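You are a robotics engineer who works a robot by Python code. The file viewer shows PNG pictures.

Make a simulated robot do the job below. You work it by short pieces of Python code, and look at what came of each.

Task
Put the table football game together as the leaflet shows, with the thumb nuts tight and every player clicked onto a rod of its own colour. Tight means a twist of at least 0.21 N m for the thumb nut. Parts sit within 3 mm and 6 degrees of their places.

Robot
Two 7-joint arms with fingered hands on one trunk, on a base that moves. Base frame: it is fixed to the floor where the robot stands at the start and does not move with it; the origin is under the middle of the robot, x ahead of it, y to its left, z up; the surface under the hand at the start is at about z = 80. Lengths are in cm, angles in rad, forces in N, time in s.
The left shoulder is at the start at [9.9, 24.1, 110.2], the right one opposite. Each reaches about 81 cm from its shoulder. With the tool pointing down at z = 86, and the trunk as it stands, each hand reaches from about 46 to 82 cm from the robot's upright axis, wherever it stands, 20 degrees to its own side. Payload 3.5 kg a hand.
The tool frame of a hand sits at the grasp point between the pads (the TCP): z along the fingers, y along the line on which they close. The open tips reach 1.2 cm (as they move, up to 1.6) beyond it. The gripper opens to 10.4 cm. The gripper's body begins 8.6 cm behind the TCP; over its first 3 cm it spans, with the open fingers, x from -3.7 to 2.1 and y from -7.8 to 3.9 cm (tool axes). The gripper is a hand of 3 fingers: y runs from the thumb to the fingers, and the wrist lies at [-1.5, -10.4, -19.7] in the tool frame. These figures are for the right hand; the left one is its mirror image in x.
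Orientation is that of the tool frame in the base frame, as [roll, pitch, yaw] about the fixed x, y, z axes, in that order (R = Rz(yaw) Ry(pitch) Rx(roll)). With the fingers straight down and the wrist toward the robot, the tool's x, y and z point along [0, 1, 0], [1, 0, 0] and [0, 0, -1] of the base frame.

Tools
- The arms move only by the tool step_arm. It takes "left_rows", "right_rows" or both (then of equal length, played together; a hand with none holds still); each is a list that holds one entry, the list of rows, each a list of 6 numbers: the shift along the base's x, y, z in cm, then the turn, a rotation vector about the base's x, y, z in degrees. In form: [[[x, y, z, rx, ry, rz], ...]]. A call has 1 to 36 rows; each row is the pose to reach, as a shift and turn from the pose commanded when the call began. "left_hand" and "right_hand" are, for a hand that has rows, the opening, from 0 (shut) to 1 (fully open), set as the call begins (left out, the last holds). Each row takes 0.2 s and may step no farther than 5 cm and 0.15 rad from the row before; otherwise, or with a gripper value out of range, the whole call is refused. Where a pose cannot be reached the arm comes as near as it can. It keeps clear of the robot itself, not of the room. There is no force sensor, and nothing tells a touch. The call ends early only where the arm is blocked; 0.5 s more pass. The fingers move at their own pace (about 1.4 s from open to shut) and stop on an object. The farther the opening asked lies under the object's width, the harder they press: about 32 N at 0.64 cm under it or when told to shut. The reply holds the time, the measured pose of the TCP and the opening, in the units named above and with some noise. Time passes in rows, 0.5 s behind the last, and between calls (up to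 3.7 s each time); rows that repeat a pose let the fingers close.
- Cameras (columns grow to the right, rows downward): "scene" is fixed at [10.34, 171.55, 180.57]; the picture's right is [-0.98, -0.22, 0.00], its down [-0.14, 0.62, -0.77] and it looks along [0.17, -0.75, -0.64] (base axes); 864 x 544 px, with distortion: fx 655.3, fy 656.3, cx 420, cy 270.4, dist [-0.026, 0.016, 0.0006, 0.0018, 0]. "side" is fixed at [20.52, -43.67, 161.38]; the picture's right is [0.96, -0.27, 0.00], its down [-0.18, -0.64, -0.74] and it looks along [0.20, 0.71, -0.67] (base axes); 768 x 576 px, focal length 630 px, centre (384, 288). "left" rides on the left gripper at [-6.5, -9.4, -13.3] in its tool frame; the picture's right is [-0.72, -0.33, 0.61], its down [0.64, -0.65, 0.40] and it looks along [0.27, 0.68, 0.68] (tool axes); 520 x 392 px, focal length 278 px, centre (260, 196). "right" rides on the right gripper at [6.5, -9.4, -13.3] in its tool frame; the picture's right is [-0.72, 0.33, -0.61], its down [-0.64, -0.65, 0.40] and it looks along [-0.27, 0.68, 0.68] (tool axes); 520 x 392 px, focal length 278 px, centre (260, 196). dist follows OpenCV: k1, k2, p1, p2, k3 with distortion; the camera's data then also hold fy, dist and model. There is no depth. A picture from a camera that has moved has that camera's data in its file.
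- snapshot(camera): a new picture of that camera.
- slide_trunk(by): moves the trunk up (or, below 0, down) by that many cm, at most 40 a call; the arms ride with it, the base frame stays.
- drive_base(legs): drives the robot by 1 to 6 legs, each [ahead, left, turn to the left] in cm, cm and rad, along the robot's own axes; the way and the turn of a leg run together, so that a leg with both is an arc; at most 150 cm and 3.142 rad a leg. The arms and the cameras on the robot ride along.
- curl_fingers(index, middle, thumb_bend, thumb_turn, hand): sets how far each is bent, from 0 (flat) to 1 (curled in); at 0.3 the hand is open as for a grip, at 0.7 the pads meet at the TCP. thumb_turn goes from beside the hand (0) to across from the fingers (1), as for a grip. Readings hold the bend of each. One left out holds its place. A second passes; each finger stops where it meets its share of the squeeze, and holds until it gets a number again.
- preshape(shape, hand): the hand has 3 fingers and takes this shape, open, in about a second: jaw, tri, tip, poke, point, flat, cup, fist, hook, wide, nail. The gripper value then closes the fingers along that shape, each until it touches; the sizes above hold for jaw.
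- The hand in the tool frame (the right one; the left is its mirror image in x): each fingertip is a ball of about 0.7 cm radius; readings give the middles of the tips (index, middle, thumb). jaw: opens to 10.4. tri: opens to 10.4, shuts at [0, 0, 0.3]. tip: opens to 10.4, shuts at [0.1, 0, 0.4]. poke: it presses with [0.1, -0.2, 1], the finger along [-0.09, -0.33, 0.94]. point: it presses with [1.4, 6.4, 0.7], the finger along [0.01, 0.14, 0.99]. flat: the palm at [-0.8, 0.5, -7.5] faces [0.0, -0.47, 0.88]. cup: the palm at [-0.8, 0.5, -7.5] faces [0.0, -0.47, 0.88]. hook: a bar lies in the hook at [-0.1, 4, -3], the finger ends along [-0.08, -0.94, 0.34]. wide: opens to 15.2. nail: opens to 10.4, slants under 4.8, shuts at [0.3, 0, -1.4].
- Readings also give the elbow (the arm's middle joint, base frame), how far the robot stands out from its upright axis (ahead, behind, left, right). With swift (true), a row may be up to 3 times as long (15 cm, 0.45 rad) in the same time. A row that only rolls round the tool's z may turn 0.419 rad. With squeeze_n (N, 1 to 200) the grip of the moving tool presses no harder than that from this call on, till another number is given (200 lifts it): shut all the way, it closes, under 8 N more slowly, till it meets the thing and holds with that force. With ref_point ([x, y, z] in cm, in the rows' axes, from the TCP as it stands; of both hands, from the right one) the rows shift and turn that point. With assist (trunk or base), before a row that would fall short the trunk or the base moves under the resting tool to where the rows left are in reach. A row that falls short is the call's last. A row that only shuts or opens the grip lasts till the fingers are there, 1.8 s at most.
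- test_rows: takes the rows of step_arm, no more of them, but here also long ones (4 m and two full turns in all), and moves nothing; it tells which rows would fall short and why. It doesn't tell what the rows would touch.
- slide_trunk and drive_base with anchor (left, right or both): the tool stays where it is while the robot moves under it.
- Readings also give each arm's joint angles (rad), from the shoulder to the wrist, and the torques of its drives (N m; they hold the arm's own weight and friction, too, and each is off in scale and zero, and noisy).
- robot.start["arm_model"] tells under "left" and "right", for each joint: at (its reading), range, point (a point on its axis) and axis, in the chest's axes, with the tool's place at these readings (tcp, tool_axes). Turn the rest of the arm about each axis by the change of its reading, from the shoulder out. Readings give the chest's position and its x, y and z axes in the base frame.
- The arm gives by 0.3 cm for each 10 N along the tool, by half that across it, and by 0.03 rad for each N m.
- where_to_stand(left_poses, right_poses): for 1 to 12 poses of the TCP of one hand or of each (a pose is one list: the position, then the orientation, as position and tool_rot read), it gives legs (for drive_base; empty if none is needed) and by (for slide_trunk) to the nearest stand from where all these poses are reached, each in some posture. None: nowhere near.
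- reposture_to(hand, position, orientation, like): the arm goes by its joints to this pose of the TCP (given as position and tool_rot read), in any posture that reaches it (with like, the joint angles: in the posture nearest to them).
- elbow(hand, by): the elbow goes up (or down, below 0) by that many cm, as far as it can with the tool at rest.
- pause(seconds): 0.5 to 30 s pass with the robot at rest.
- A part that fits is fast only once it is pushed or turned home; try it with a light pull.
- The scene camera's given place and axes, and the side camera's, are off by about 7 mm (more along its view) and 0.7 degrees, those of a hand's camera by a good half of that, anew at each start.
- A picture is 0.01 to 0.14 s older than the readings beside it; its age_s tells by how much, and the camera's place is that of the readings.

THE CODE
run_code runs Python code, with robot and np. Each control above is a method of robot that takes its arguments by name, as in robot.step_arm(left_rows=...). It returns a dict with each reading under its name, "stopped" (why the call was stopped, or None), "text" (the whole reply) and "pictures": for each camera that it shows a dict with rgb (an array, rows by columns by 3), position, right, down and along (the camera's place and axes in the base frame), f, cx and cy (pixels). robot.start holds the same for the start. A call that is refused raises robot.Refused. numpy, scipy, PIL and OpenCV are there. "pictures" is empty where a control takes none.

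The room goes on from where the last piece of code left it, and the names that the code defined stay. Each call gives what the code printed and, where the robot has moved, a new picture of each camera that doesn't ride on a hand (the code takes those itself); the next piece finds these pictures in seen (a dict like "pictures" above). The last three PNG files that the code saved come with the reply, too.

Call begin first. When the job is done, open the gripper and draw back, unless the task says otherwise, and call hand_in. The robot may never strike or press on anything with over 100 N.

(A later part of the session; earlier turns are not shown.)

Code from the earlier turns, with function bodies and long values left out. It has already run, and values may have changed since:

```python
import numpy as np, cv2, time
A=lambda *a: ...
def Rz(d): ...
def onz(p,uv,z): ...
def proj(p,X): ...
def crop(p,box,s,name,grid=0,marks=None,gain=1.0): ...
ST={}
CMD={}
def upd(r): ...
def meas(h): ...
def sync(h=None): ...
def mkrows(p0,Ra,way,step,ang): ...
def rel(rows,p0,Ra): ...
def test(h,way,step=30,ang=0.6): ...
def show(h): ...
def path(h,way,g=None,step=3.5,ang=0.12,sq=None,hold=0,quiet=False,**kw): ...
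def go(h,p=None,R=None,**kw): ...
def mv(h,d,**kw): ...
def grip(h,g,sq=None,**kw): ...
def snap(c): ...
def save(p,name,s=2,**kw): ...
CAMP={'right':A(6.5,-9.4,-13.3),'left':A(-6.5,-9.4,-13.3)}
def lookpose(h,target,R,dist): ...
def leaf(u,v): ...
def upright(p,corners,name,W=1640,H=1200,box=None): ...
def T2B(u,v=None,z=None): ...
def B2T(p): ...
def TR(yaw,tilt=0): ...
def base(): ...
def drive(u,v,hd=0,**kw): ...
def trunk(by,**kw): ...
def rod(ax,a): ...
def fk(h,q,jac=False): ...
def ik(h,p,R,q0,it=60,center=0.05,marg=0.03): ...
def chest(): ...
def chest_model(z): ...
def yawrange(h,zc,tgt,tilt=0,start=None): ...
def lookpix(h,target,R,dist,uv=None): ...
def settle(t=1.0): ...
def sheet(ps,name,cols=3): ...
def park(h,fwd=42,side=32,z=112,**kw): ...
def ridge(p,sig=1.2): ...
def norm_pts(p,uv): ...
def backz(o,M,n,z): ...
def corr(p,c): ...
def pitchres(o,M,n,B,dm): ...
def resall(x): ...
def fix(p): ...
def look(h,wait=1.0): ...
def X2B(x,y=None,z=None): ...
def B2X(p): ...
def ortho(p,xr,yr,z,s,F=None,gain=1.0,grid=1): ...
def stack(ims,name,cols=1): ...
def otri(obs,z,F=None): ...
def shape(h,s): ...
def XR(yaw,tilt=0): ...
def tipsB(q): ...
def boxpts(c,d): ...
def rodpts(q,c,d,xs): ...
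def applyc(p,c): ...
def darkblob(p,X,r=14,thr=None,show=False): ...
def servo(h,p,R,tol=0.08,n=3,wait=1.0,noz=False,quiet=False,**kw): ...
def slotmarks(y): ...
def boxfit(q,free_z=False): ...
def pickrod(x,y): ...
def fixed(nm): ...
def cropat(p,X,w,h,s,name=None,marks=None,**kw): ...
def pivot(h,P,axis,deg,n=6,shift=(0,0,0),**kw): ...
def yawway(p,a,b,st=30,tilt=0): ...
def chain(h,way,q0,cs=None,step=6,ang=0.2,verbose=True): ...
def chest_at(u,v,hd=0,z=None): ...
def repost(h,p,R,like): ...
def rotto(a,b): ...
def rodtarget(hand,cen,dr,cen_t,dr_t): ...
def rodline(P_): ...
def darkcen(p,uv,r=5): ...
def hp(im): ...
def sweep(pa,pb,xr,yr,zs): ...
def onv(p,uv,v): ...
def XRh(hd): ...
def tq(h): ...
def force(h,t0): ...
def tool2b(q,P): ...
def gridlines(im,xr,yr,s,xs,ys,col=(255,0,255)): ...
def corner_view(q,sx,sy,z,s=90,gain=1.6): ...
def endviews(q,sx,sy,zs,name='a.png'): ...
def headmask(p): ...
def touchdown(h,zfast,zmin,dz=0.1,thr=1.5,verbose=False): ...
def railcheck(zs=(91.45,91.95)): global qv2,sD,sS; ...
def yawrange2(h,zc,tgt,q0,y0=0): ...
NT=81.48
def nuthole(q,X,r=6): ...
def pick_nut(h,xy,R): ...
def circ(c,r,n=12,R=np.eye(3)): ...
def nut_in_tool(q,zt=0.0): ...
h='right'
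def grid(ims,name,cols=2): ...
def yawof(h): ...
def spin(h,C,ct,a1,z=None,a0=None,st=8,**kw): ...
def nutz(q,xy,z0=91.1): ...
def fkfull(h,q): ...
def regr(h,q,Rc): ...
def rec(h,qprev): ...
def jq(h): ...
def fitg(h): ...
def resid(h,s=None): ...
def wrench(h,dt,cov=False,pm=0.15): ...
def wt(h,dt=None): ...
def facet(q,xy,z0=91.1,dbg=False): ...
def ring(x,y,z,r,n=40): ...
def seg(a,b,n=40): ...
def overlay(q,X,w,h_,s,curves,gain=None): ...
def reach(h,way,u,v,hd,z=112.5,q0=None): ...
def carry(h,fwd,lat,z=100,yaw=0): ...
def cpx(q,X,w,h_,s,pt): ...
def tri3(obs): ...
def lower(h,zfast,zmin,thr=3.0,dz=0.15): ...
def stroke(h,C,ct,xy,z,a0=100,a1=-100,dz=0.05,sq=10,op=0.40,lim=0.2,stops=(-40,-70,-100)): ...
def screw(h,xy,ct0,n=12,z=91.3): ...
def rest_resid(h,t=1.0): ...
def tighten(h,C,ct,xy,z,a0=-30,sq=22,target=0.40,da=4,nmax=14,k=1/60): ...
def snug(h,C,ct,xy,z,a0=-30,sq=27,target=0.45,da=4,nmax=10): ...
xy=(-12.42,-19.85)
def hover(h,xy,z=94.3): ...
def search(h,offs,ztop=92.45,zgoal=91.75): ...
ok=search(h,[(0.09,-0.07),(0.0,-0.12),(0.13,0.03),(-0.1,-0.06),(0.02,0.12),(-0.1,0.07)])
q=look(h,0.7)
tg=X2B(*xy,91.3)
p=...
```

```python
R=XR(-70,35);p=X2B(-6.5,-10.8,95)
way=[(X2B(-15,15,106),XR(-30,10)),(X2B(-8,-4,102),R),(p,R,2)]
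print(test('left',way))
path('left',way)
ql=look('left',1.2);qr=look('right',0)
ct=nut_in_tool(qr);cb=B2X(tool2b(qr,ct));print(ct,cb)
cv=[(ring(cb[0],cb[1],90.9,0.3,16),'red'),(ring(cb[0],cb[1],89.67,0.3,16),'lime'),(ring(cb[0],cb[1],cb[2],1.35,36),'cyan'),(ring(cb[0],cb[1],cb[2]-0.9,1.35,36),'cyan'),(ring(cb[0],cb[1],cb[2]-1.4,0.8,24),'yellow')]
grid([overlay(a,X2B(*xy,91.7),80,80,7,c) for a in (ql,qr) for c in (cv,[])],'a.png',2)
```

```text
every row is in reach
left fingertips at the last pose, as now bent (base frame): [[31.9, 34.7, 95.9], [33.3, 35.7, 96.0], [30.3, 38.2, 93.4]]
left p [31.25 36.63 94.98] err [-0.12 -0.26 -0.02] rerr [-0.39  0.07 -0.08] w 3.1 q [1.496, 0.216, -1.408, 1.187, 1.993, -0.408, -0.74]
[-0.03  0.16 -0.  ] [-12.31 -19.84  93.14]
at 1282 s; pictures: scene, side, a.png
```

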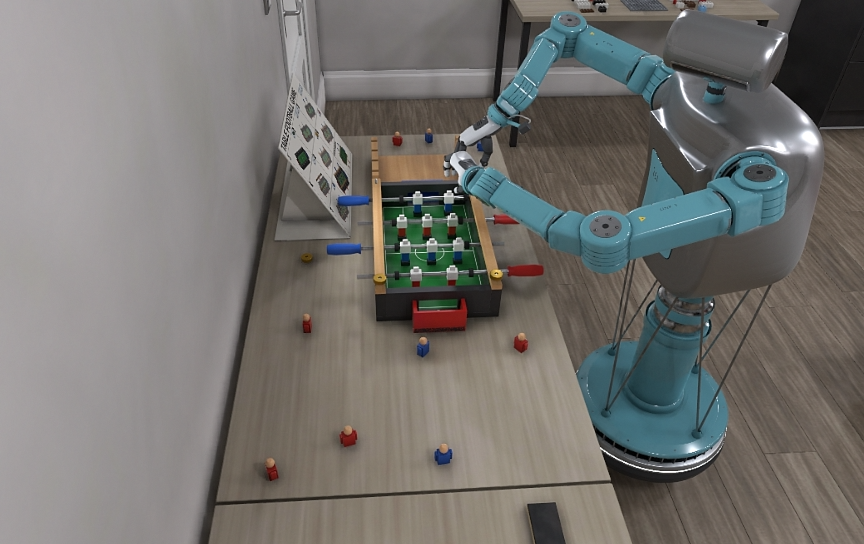

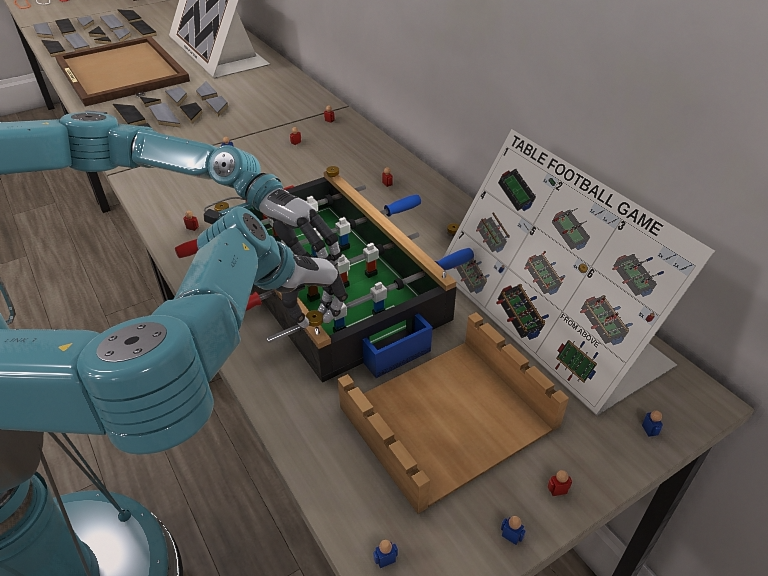

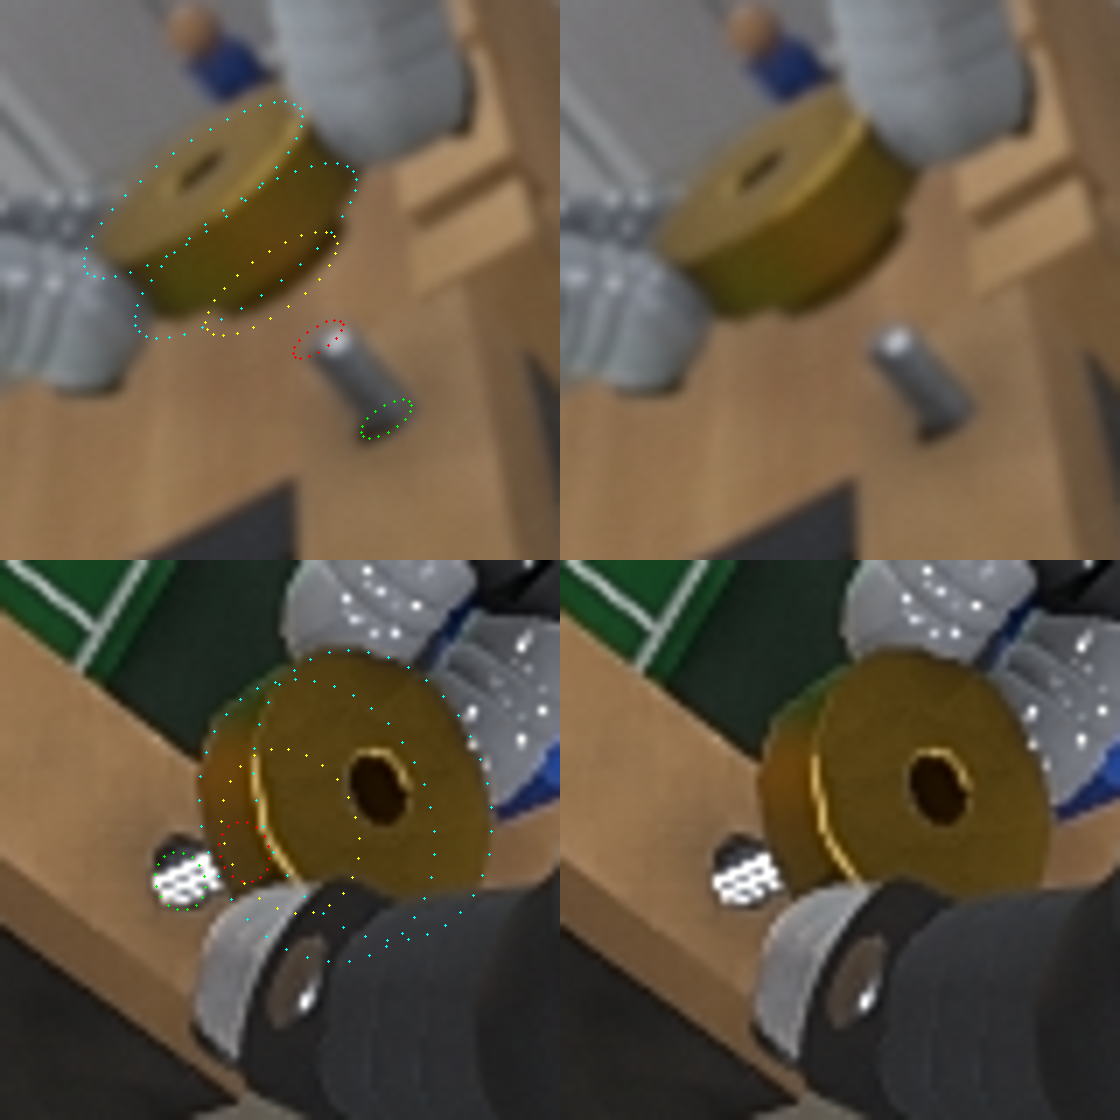

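```python
mv(h,Rz(16.58)@A(0.1,-0.1,1.2),quiet=True)
ql=look('left',1.5);qr=look('right',0)
def holeuv(q,X): return nuthole(q,X,6)
c0=tool2b(qr,(0,0.1,-0.1))
ur=holeuv(qr,c0);ul=darkcen(ql,proj(ql,c0),5) if False else None
print(B2X(c0),ur,proj(ql,c0))
ims=[]
for a in (ql,qr):
    ims.append(overlay(a,X2B(*xy,90.5),40,40,14,[([X2B(*xy,90.85)],'red'),([X2B(*xy,89.67)],'lime')]))
    ims.append(overlay(a,c0,40,40,14,[([c0],'red')]))
grid(ims,'a.png',2)
```

```text
[-12.29 -20.    94.35] [251.36 252.77] [354.34 151.25]
at 1284 s; pictures: scene, side, a.png
```

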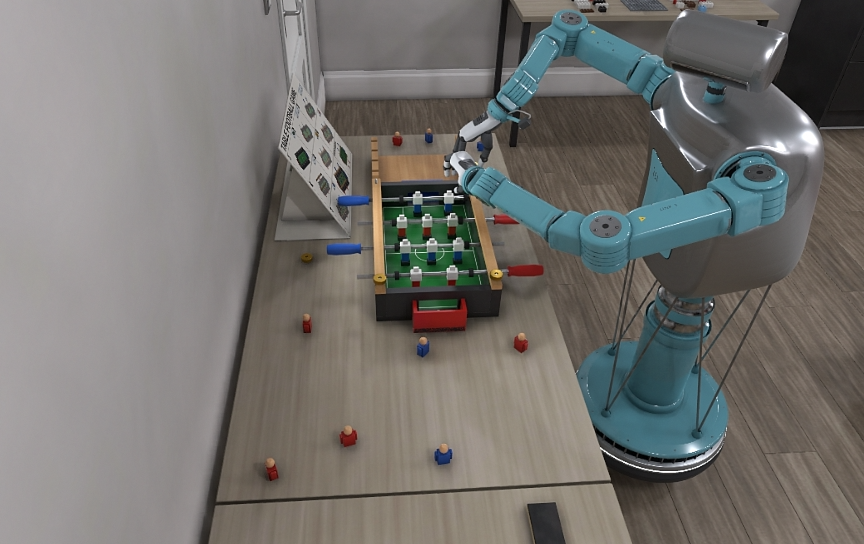

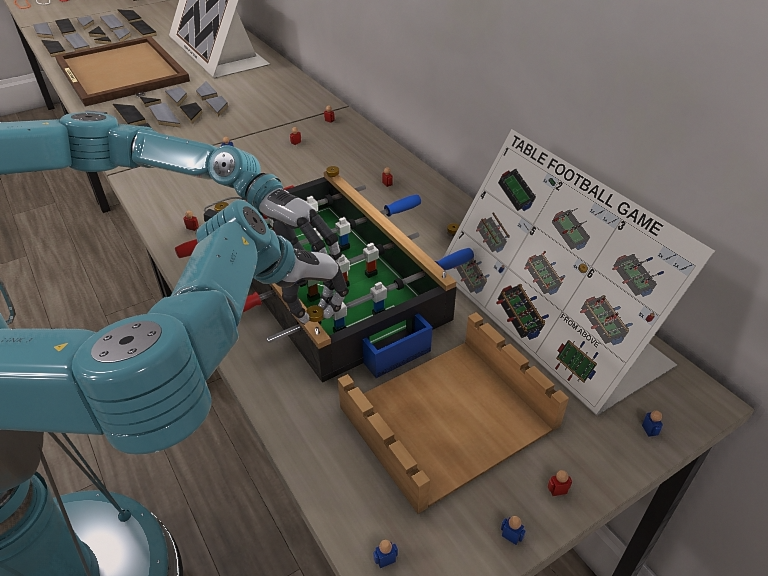

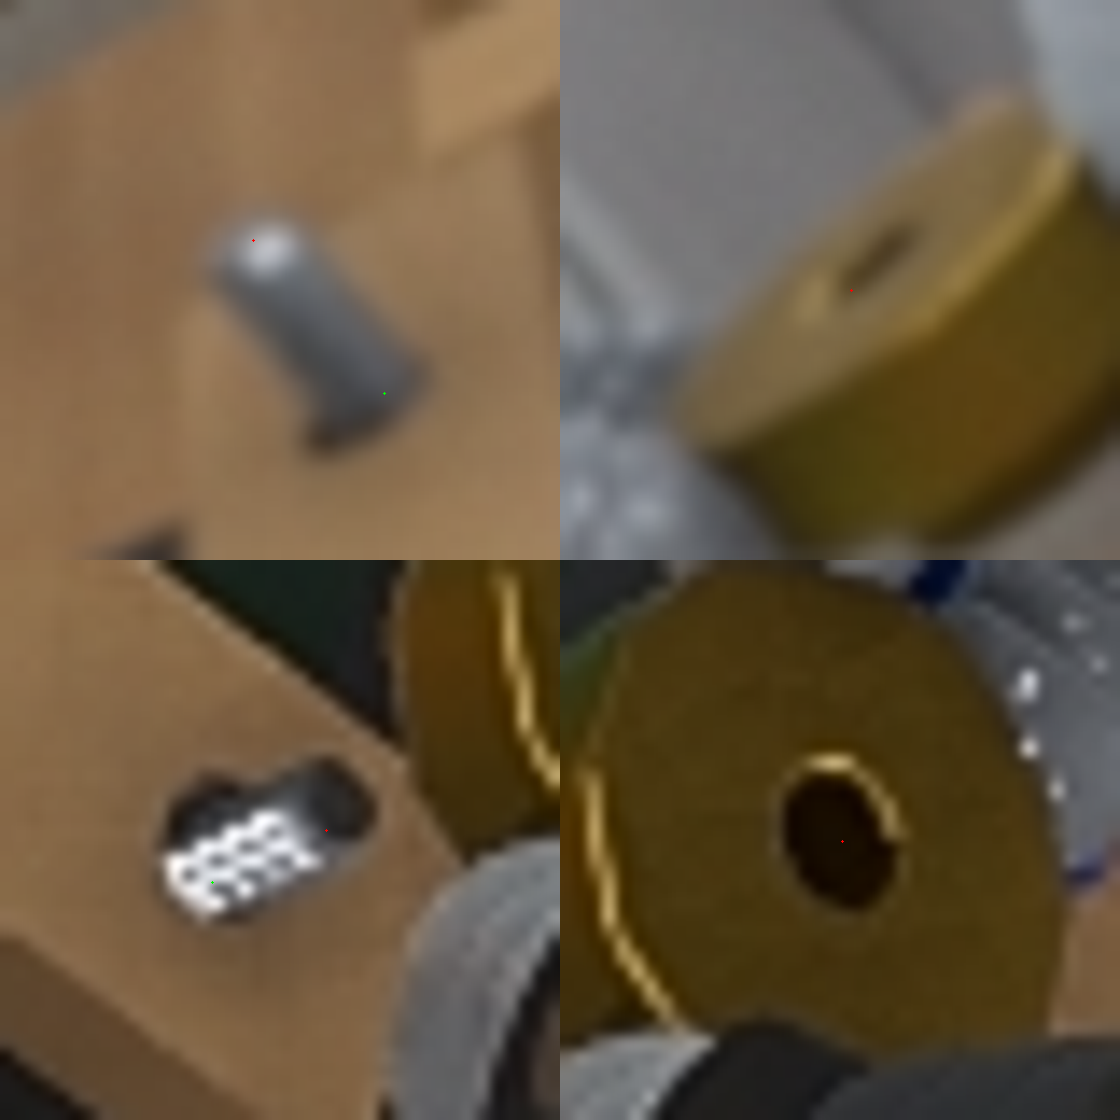

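```python
S=tri3([(ql,cpx(ql,X2B(*xy,90.5),40,40,14,(258,250))),(qr,cpx(qr,X2B(*xy,90.5),40,40,14,(328,812-560)))])
Nn=tri3([(ql,cpx(ql,c0,40,40,14,(872-560,262))),(qr,cpx(qr,c0,40,40,14,(840-560,835-560)))])
print(B2X(S),B2X(Nn),B2X(S)-B2X(Nn),qr['hand'][1].T@(Nn-qr['hand'][0]))
for X,a,b in((S,(258,250),(328,252)),): print(proj(ql,X)-cpx(ql,X2B(*xy,90.5),40,40,14,a),proj(qr,X)-cpx(qr,X2B(*xy,90.5),40,40,14,b))
print(proj(ql,Nn)-cpx(ql,c0,40,40,14,(312,262)),proj(qr,Nn)-cpx(qr,c0,40,40,14,(280,275)))
nb=B2X(Nn)
cv=[(ring(nb[0],nb[1],nb[2],1.33,36),'cyan'),(ring(nb[0],nb[1],nb[2]-0.9,1.33,36),'cyan'),(ring(nb[0],nb[1],nb[2]-1.4,0.8,24),'yellow')]
grid([overlay(a,Nn-A(0,0,0.6),60,60,10,cv,1.4) for a in (ql,qr)],'a.png',2)
```

```text
[-12.37 -19.81  90.82] [-12.44 -19.9   94.47] [ 0.07  0.09 -3.65] [ 0.1  -0.05 -0.22]
[-0.68  0.08] [-0.4   0.55]
[-0.91  0.1 ] [-0.57  0.85]
at 1284 s; pictures: a.png
```

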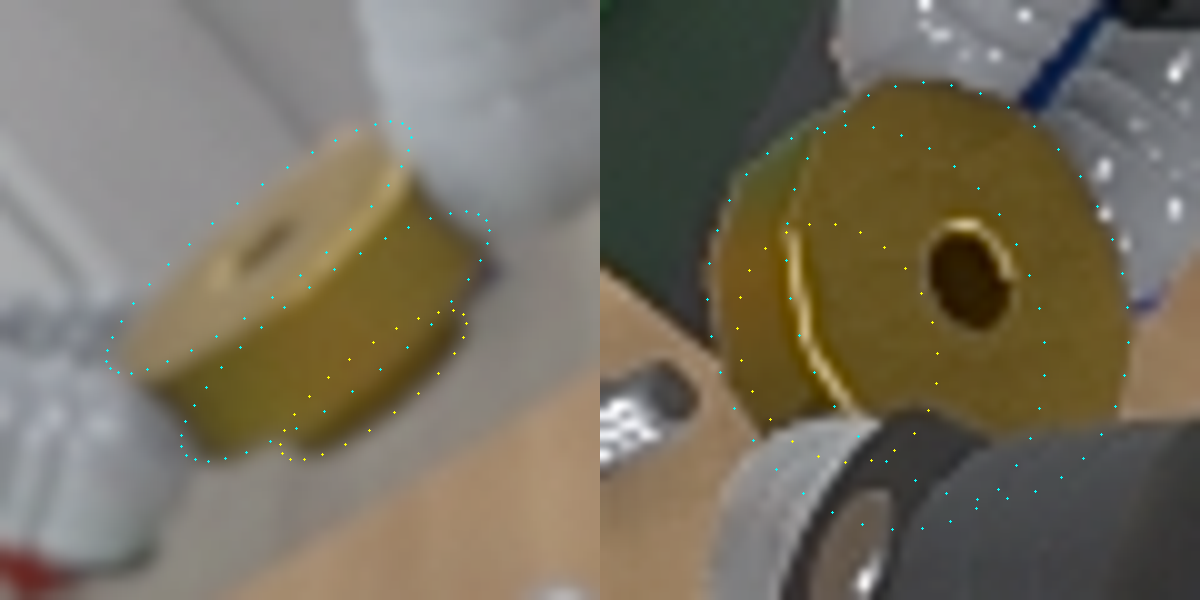

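```python
def spiral(h,r0,rmax=0.3,ds=0.06,pitch=0.08,Fd=1.2):
    p0=CMD[h][0].copy();th=2.0;out=[]
    while True:
        r=pitch*th/(2*np.pi)
        if r>rmax: print(' | '.join(out));return False
        p=p0+Rz(16.58)@A(r*np.cos(th),r*np.sin(th),0);go(h,p,None,quiet=True)
        F=wrench(h,resid(h)-r0)[:3];out.append(f"{r*np.cos(th):.2f},{r*np.sin(th):.2f}: {F[0]:.1f},{F[1]:.1f},{F[2]:.1f}")
        if F[2]<Fd:
            settle(0.5);F=wrench(h,resid(h)-r0)[:3]
            if F[2]<Fd: print(' | '.join(out));return True
        th+=min(1.2,ds/max(r,0.03))
def lower(h,zfast,zmin,thr=3.0,dz=0.15,r0=None):
    if r0 is None:
        p=CMD[h][0].copy();p[2]=zfast;go(h,p,None,step=0.8,quiet=True);settle(1.0);r0=resid(h)
    out=[]
    while CMD[h][0][2]>zmin:
        mv(h,(0,0,-dz),quiet=True);F=wrench(h,resid(h)-r0)[:3];out.append(f"{CMD[h][0][2]:.2f}/{meas(h)[0][2]:.2f}: {F[0]:.1f},{F[1]:.1f},{F[2]:.1f}")
        if F[2]>thr: break
    print(' | '.join(out));return r0
mv(h,Rz(16.58)@A(0.07,0.09,-0.8),quiet=True)
r0=lower(h,92.6,91.1,thr=3.5)
ql1=look('left',0.5)
if CMD[h][0][2]>91.7:
    if spiral(h,r0): lower(h,None,91.1,r0=r0,thr=3.5)
ql=look('left',0.7);qr=look('right',0);print(B2X(qr['hand'][0]),nut_in_tool(qr))
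grid([overlay(a,X2B(*xy,91.2),60,60,8,[],1.4) for a in (ql1,ql,qr)],'a.png',3)
```

```text
92.45/92.53: -0.7,-1.0,0.9 | 92.30/92.13: -0.4,-0.9,0.6 | 92.15/92.10: 0.9,0.6,-0.4 | 92.00/92.06: -1.0,-1.2,2.8 | 91.85/92.02: 0.1,-0.4,5.0
-0.01,0.02: -0.1,-0.9,5.6 | -0.04,-0.00: 2.0,-0.6,4.0 | -0.02,-0.05: -0.2,0.2,4.1 | 0.05,-0.05: -1.0,-1.5,6.2 | 0.08,0.00: -1.9,-1.6,5.8 | 0.06,0.06: 0.4,-0.6,3.3 | 0.01,0.10: 2.1,-1.7,5.2 | -0.05,0.09: 1.3,-2.1,5.6 | -0.10,0.06: 1.9,-1.5,6.0 | -0.12,-0.00: 1.9,0.1,5.6 | -0.11,-0.06: 2.1,0.6,5.5 | -0.07,-0.11: 1.5,0.5,5.6 | -0.02,-0.14: -0.4,0.2,5.6 | 0.04,-0.14: -0.7,0.2,5.7 | 0.10,-0.11: -2.6,-0.1,5.7 | 0.14,-0.07: -2.3,-0.1,6.0 | 0.16,-0.01: -2.7,-1.0,5.5 | 0.16,0.05: -2.1,-0.9,5.3 | 0.13,0.11: -1.4,-2.0,4.3 | 0.09,0.15: 0.6,-2.1,4.4 | 0.03,0.17: -0.5,-1.0,4.3 | -0.03,0.18: 1.4,-2.6,5.5 | -0.09,0.16: 0.8,-0.9,4.3 | -0.14,0.13: 2.7,-0.7,4.0 | -0.18,0.08: 2.0,0.5,4.4 | -0.20,0.03: 2.7,-0.6,4.2 | -0.20,-0.03: 2.3,1.1,4.1 | -0.18,-0.09: 1.9,0.8,4.2 | -0.15,-0.14: 2.2,0.4,2.2 | -0.11,-0.18: 1.0,-0.2,0.5
91.70/91.52: 0.4,-0.5,0.4 | 91.55/91.54: -0.5,-0.6,1.0 | 91.40/91.37: 0.7,-0.6,0.9 | 91.25/91.21: 1.1,-1.3,2.1 | 91.10/91.17: 2.9,-0.9,3.5
[-12.43 -20.01  91.21] [-0.02  0.3   0.  ]
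at 1305 s; pictures: scene, side, a.png
```

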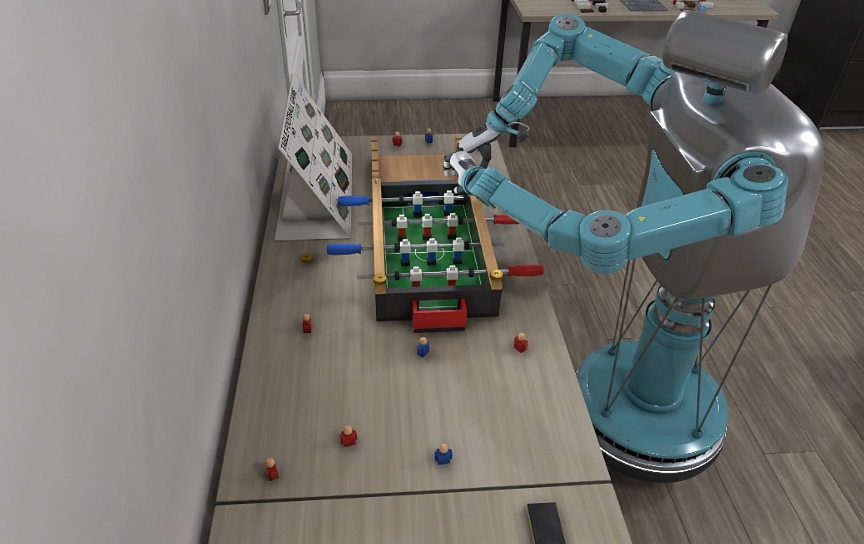

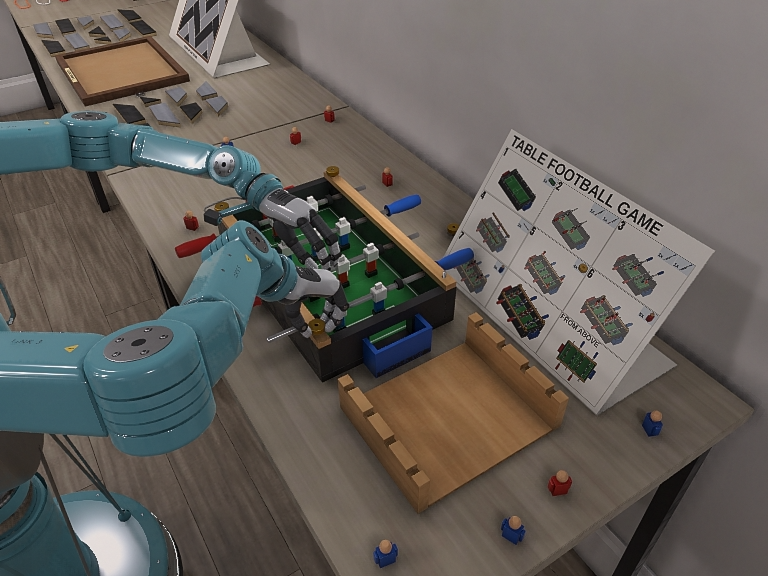

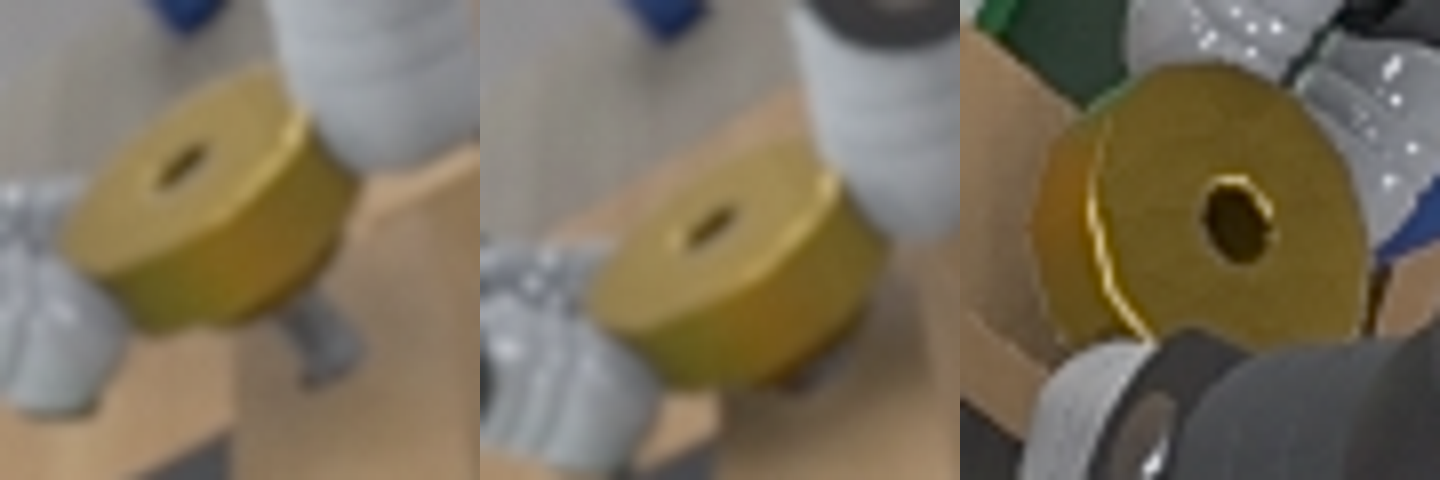

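```python
path('left',[(X2B(-8,-4,102),None,2),(X2B(-15,15,106),XR(-30,10))],quiet=True)
park('left',fwd=38,side=40,z=108,quiet=True)
xy=(-12.37,-19.87)
mv(h,Rz(16.58)@A(0.05,0,0.05),quiet=True)
qs=screw(h,xy,A(0.08,0.05,0),n=10)
grid([cropat(q,X2B(*xy,91.2),80,70,4) for q in qs[-6:]],'b.png',3)
```

```text
[-0.88  0.64 -0.72  0.01]
   nut [-12.46 -19.83  91.57] 8.6
-40: F 1,3,-0 M -0.02 w 2.0 | -70: F 1,3,-1 M -0.07 w 1.96 | -100: F 3,2,-1 M -0.13 w 1.86
   nut [-12.45 -19.83  91.45] [-12.43 -19.71  91.16] 16.2
-40: F -3,3,2 M 0.14 w 1.8 | -70: F -2,2,-0 M 0.05 w 1.79 | -100: F -0,3,2 M 0.01 w 1.89
   nut [-12.45 -19.83  91.5 ] [-12.38 -19.62  91.19] 25.1
-40: F -0,3,-1 M 0.00 w 2.07 | -70: F -0,2,-1 M -0.02 w 2.04 | -100: F 1,3,-1 M -0.10 w 2.04
   nut [-12.45 -19.83  91.35] [-12.39 -19.76  91.09] 13.6
-40: F 2,2,0 M -0.07 w 2.16 | -70: F 3,2,-1 M -0.09 w 2.09 | -100: F 5,2,-2 M -0.22 w 2.09
   nut [-12.44 -19.84  91.35] [-12.42 -19.76  91.2 ] 29.8
-40: F -2,4,-0 M 0.09 w 1.85 | -70: F -2,3,-0 M 0.04 w 1.86 | -100: F -3,2,-0 M 0.07 w 1.84
   nut [-12.43 -19.84  91.28] [-12.39 -19.82  91.18] 14.6
-40: F 1,3,-0 M -0.03 w 1.95 | -70: F 2,2,-0 M -0.07 w 1.99 | -100: F 2,3,-1 M -0.10 w 1.99
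   nut [-12.44 -19.84  91.33] [-12.46 -19.78  90.98] 26.1
-40: F 2,2,-0 M -0.04 w 1.97 | -70: F 3,2,-1 M -0.09 w 2.0 | -100: F 4,2,-1 M -0.09 w 2.0
   nut [-12.37 -19.87  91.35] [-12.31 -19.82  91.01] 19.5
-40: F -5,0,0 M 0.34 w 2.2
   nut [-12.36 -19.87  91.22] [-12.32 -19.89  91.  ] 24.2
at 1462 s; pictures: scene, side, b.png
```

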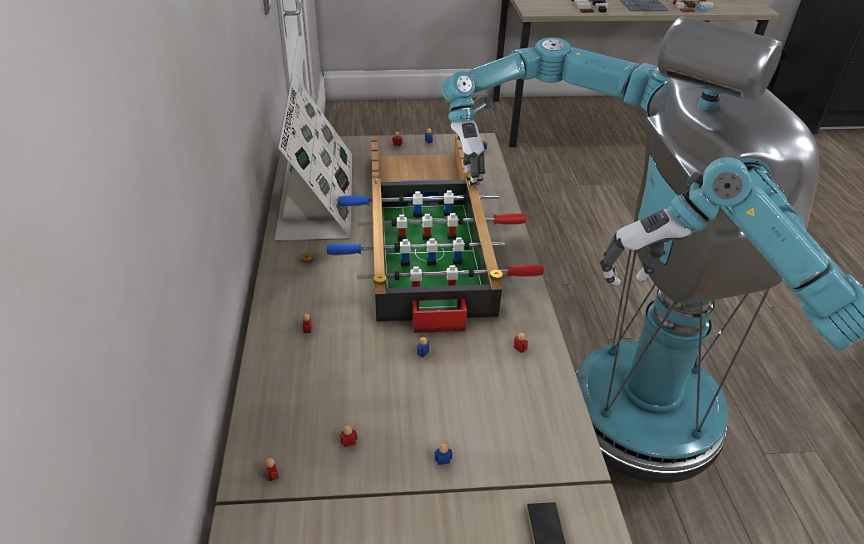

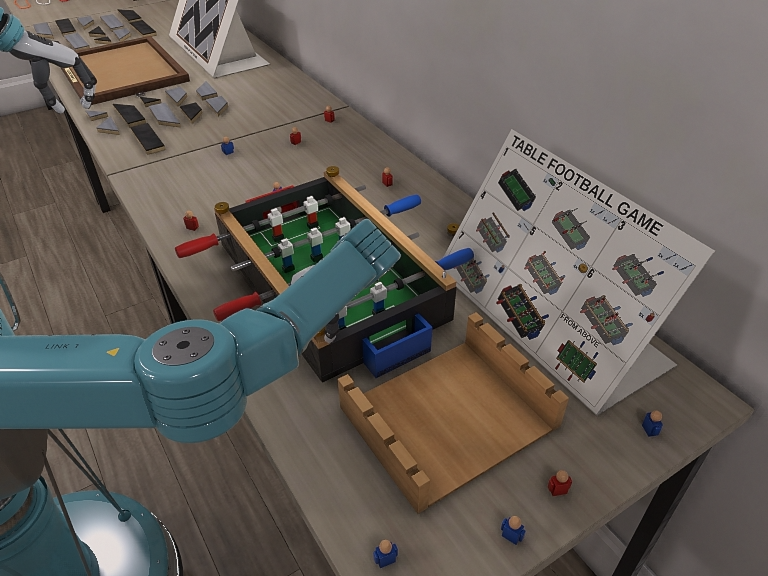

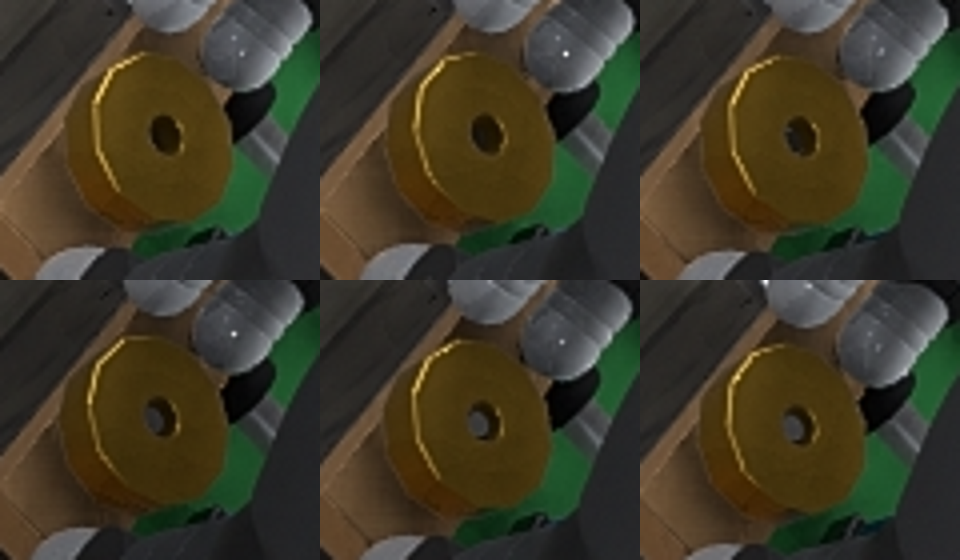

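```python
def snug(h,C,ct,xy,z,a0=-30,sq=27,target=0.38,da=4,nmax=14):
    spin(h,C,ct,a0,z=z)
    r0=rest_resid(h,1.5);qa=look(h,0);fa=facet(qa,xy)
    grip(h,0,sq=sq,hold=2,quiet=True);best=0;a=a0
    for i in range(nmax):
        a-=da;spin(h,C,ct,a);settle(0.6)
        rs=resid(h)-r0;w=wt(h,rs);m7=(rs[6]+0.039*w[0])/0.8;mc=w[3]+0.035*w[0];m=min(m7,mc,w[3]);best=max(best,m)
        print(a,w.round(2),rs[4:],'m7 %.2f mc %.2f'%(m7,mc),ST[h+'_gripper_width'],np.array(ST[h+'_fingertips'])[:,0])
        if m>target or (best>0.28 and m<best-0.04): break
    grip(h,0.4,quiet=True);spin(h,C,ct,a0);qb=look(h,1.5)
    print('best',round(best,2),'last',round(m,2),'facet',fa[0],facet(qb,xy)[0],'zero',wt(h,resid(h)-r0))
    return qa,qb
C=X2B(*xy,91)
qa,qb=snug(h,C,A(0.06,0.15,0),xy,91.05,a0=-30)
grid([cropat(q,X2B(*xy,91.1),80,70,6) for q in (qa,qb)],'a.png',2)
```

```text
-34 [ 0.34  1.87 -0.16 -0.03] [0.25 0.15 0.01] m7 0.03 mc -0.02 1.94 [ 0.86 -0.84 -0.09]
-38 [-1.66  2.21 -0.47  0.13] [0.25 0.43 0.13] m7 0.09 mc 0.07 1.82 [ 0.87 -0.92 -0.2 ]
-42 [-1.    0.5   0.38  0.23] [0.02 0.16 0.25] m7 0.27 mc 0.20 1.74 [ 0.87 -0.77 -0.23]
-46 [-2.67 -1.91 -0.77  0.4 ] [-0.35  0.15  0.43] m7 0.41 mc 0.31 1.7 [ 0.87 -0.77 -0.12]
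-50 [-2.7   1.25 -0.72  0.35] [-0.03  0.46  0.38] m7 0.34 mc 0.26 1.71 [ 0.77 -0.8   0.05]
best 0.31 last 0.26 facet 16.2 17.4 zero [ 0.03 -0.05  0.06  0.01]
at 1480 s; pictures: scene, side, a.png
```

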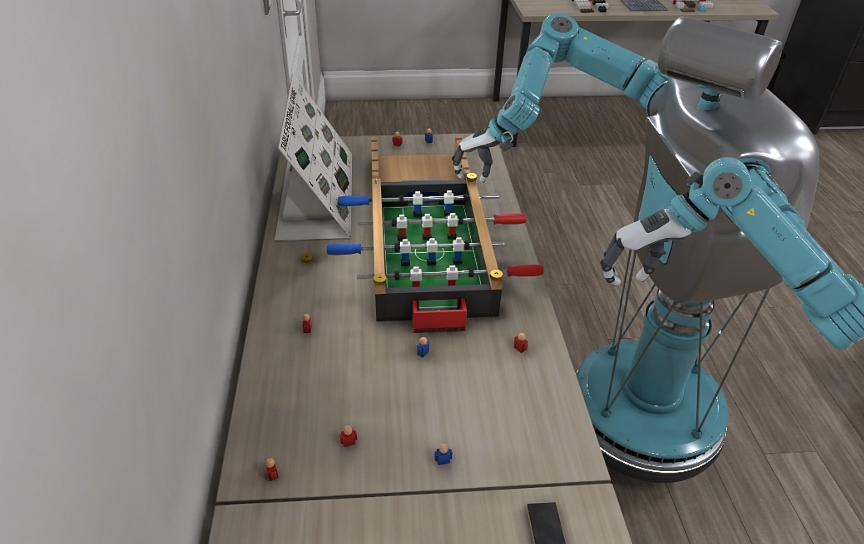

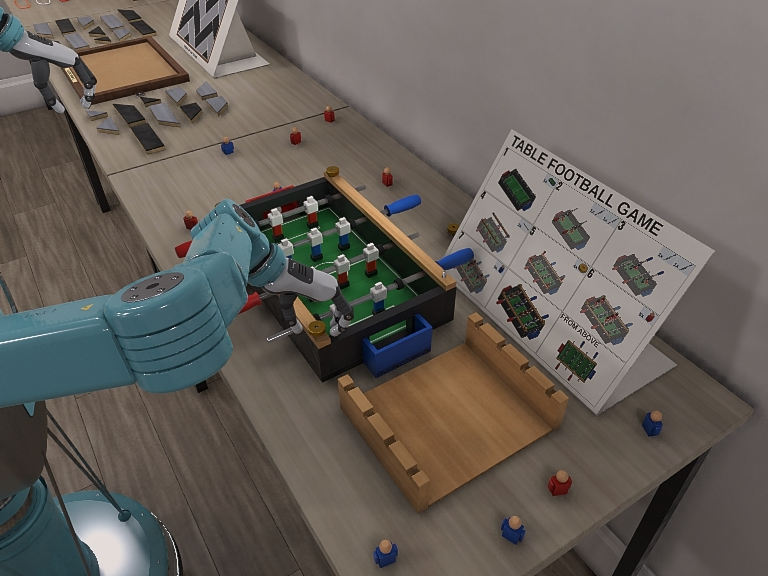

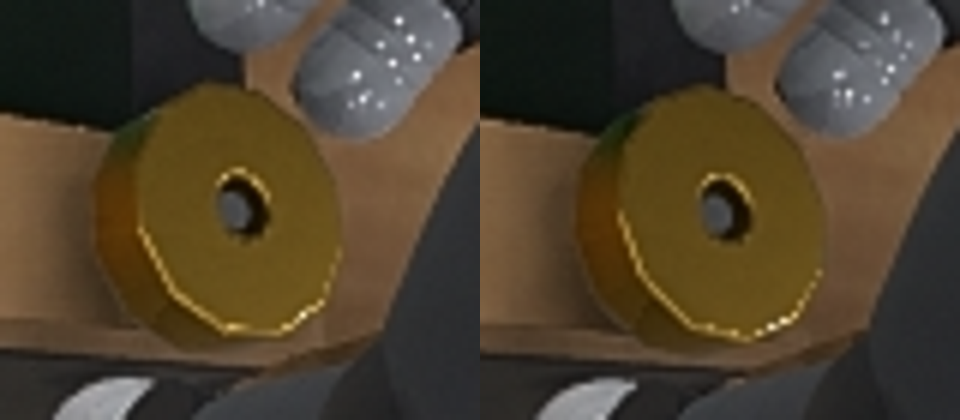

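```python
qa,qb=snug(h,C,A(0.08,0.15,0),xy,91.05,a0=-42,sq=30)
grid([cropat(q,X2B(*xy,91.1),80,70,6) for q in (qa,qb)],'a.png',2)
```

```text
-46 [-1.86  2.1  -0.08  0.12] [0.1  0.45 0.13] m7 0.07 mc 0.05 1.68 [ 1.04 -1.07 -0.2 ]
-50 [-0.35  0.63 -0.86  0.1 ] [0.08 0.19 0.16] m7 0.18 mc 0.09 1.69 [ 0.94 -1.07 -0.17]
-54 [-2.67  0.88 -1.11  0.32] [-0.11  0.47  0.38] m7 0.34 mc 0.23 1.65 [ 0.85 -0.83 -0.23]
-58 [-3.41 -0.13 -0.68  0.41] [-0.35  0.44  0.49] m7 0.44 mc 0.29 1.68 [ 0.85 -0.73 -0.23]
-62 [-4.44  1.94 -0.61  0.43] [-0.26  0.76  0.47] m7 0.37 mc 0.28 1.69 [ 0.85 -0.73 -0.13]
-66 [-6.09  1.09 -0.95  0.55] [-0.57  0.88  0.62] m7 0.48 mc 0.34 1.7 [ 0.83 -0.73  0.01]
-70 [-5.89  1.75 -0.76  0.55] [-0.53  0.9   0.61] m7 0.47 mc 0.34 1.7 [ 0.83 -0.73  0.01]
-74 [-5.74  1.84 -0.75  0.59] [-0.6   0.81  0.65] m7 0.53 mc 0.39 1.77 [ 0.83 -0.73 -0.01]
best 0.39 last 0.39 facet 1.5 5.9 zero [ 0.01  0.08 -0.01  0.  ]
at 1498 s; pictures: scene, side, a.png
```

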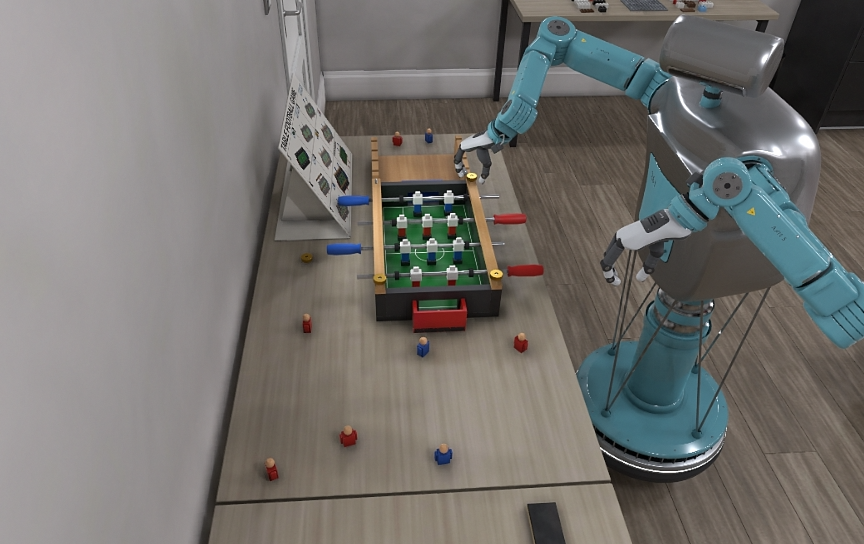

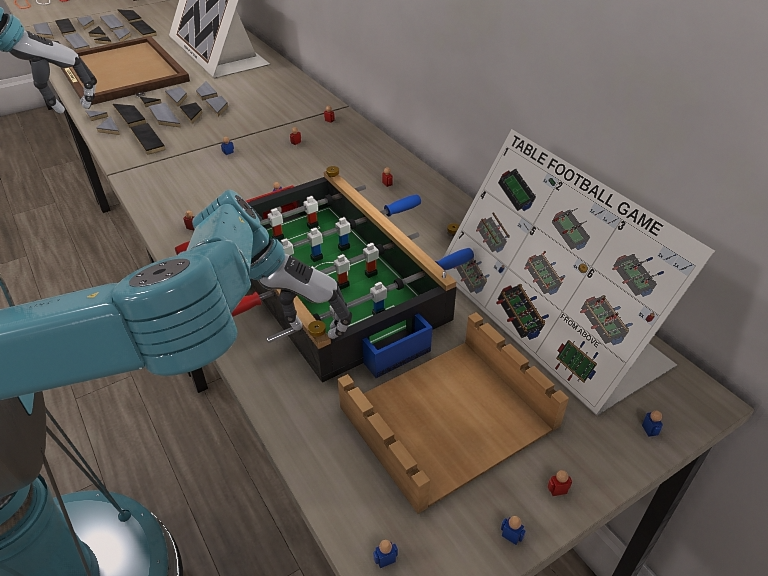

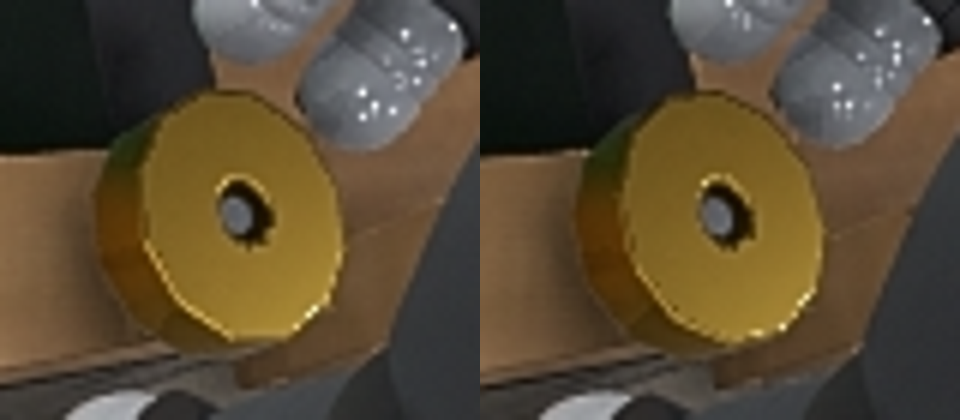

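```python
mv(h,(0,0,4),quiet=True,sq=10)
carry(h,50,-21,z=104)
drive(-2.5,48,30)
way=[(X2B(24,1,104),XR(-10)),(X2B(30.2,-0.45,98),XR(-10)),(X2B(30.2,-0.45,92),XR(-10))]
print(test(h,way+[(X2B(30.2,-0.45,81.5),XR(-10))]))
path(h,way,g=0.42)
print('elbow',B2X(A(ST['right_elbow'])))
q=look(h,0.5);save(q,'a.png',2)
```

```text
base (array([-2.2 , 47.48]), np.float64(30.583609657319077)) None
every row is in reach
right fingertips at the last pose, as now bent (base frame): [[66.4, 58.3, 81.0], [66.5, 56.7, 81.1], [60.8, 56.9, 81.2]]
right p [63.78 57.04 92.09] err [ 0.19 -0.24  0.09] rerr [-0.18 -0.4   0.02] w 4.42 q [2.033, 1.03, -2.0, 1.319, 1.155, -1.079, 1.152]
elbow [ -1.86 -17.81 115.61]
at 1509 s; pictures: scene, side, a.png
```

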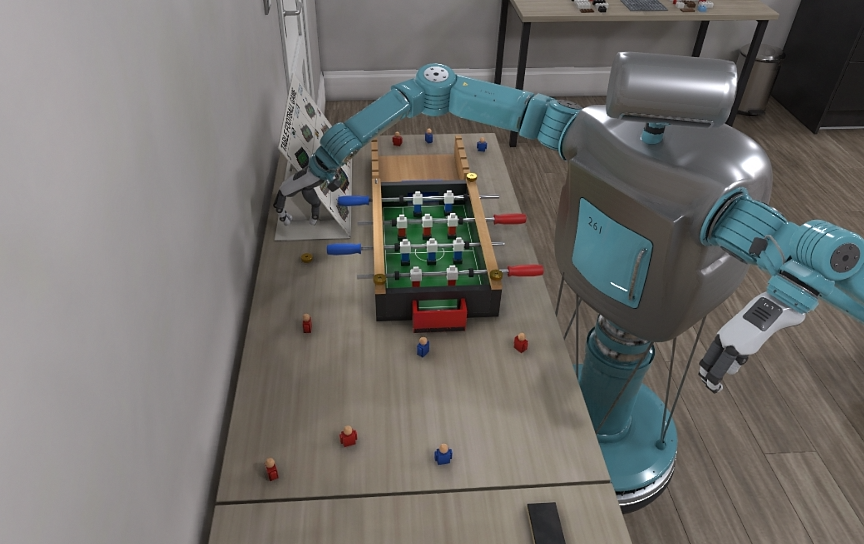

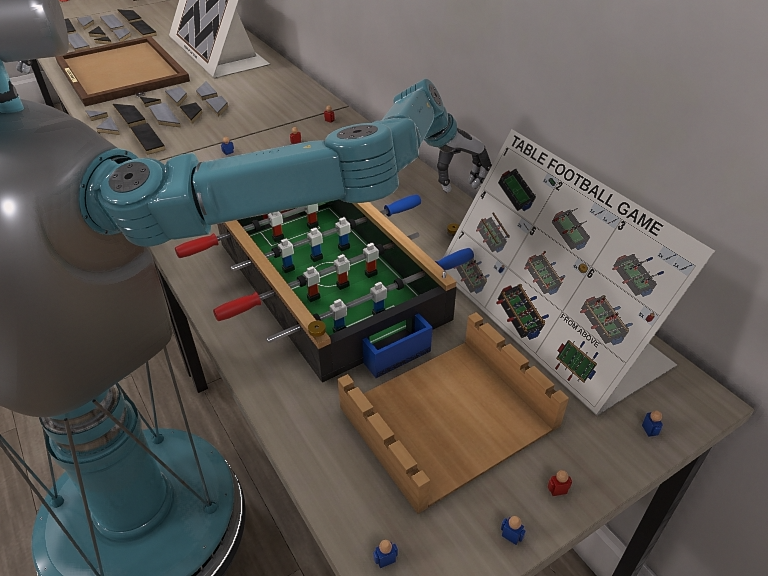

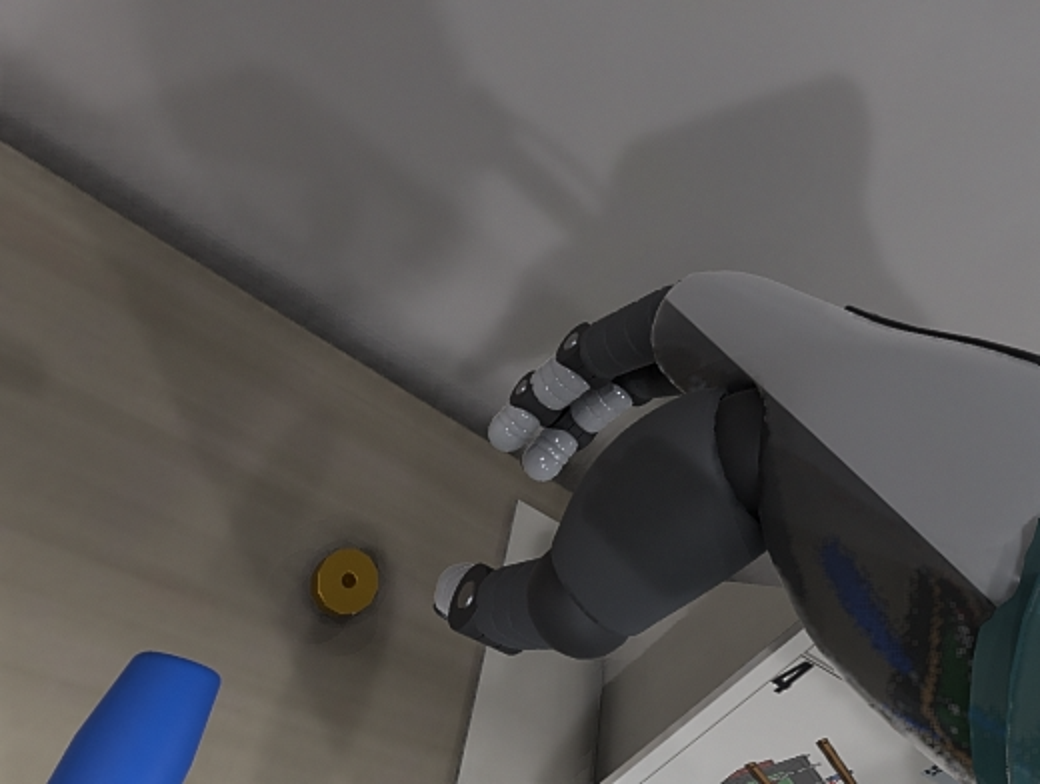

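```python
def pick_nut(h,xy,R,z=81.5):
    q=servo(h,X2B(xy[0],xy[1],85.5),R,step=2,n=2)
    c=onz(q,nuthole(q,X2B(xy[0],xy[1],NT),8),NT);print('nut',B2X(c))
    d=c-R@A(0,0.1,0)-q['hand'][0];d[2]=0
    p=CMD[h][0]+d;p[2]=z+(CMD[h][0][2]-q['hand'][0][2])
    go(h,p,R,step=1,quiet=True)
    grip(h,0,sq=10,hold=3,quiet=True)
    q1=look(h,0.5);print(q1['tips'].ravel(),ST[h+'_gripper_width'],B2X(q1['hand'][0]))
    mv(h,(0,0,3),step=0.8,quiet=True)
    q2=look(h,0.5);print(q2['tips'].ravel(),ST[h+'_gripper_width'])
    return q,q1,q2
c=B2X(onz(q,(174,290),NT));print(c)
q,q1,q2=pick_nut(h,c[:2],XR(-10))
print(nut_in_tool(q2))
grid([cropat(a,tool2b(a,(0,0.2,0)),150,120,3) for a in (q,q1,q2)],'a.png',3)
```

```text
[29.82 -0.39 81.48]
right servo at [29.83 -0.42 85.43] err [ 0.02 -0.03 -0.07] [0.31 0.2  0.05] w 4.42 q [1.925, 1.009, -2.054, 1.309, 1.105, -0.951, 1.264]
nut [29.78 -0.35 81.48]
[ 0.82  1.31  0.39 -0.85  1.57  0.38 -0.02 -1.9   0.3 ] 1.85 [29.62 -0.12 81.48]
[ 0.82  1.31  0.39 -0.85  1.57  0.38 -0.02 -1.9   0.3 ] 1.85
[-0.26  0.04  0.  ]
at 1518 s; pictures: scene, side, a.png
```

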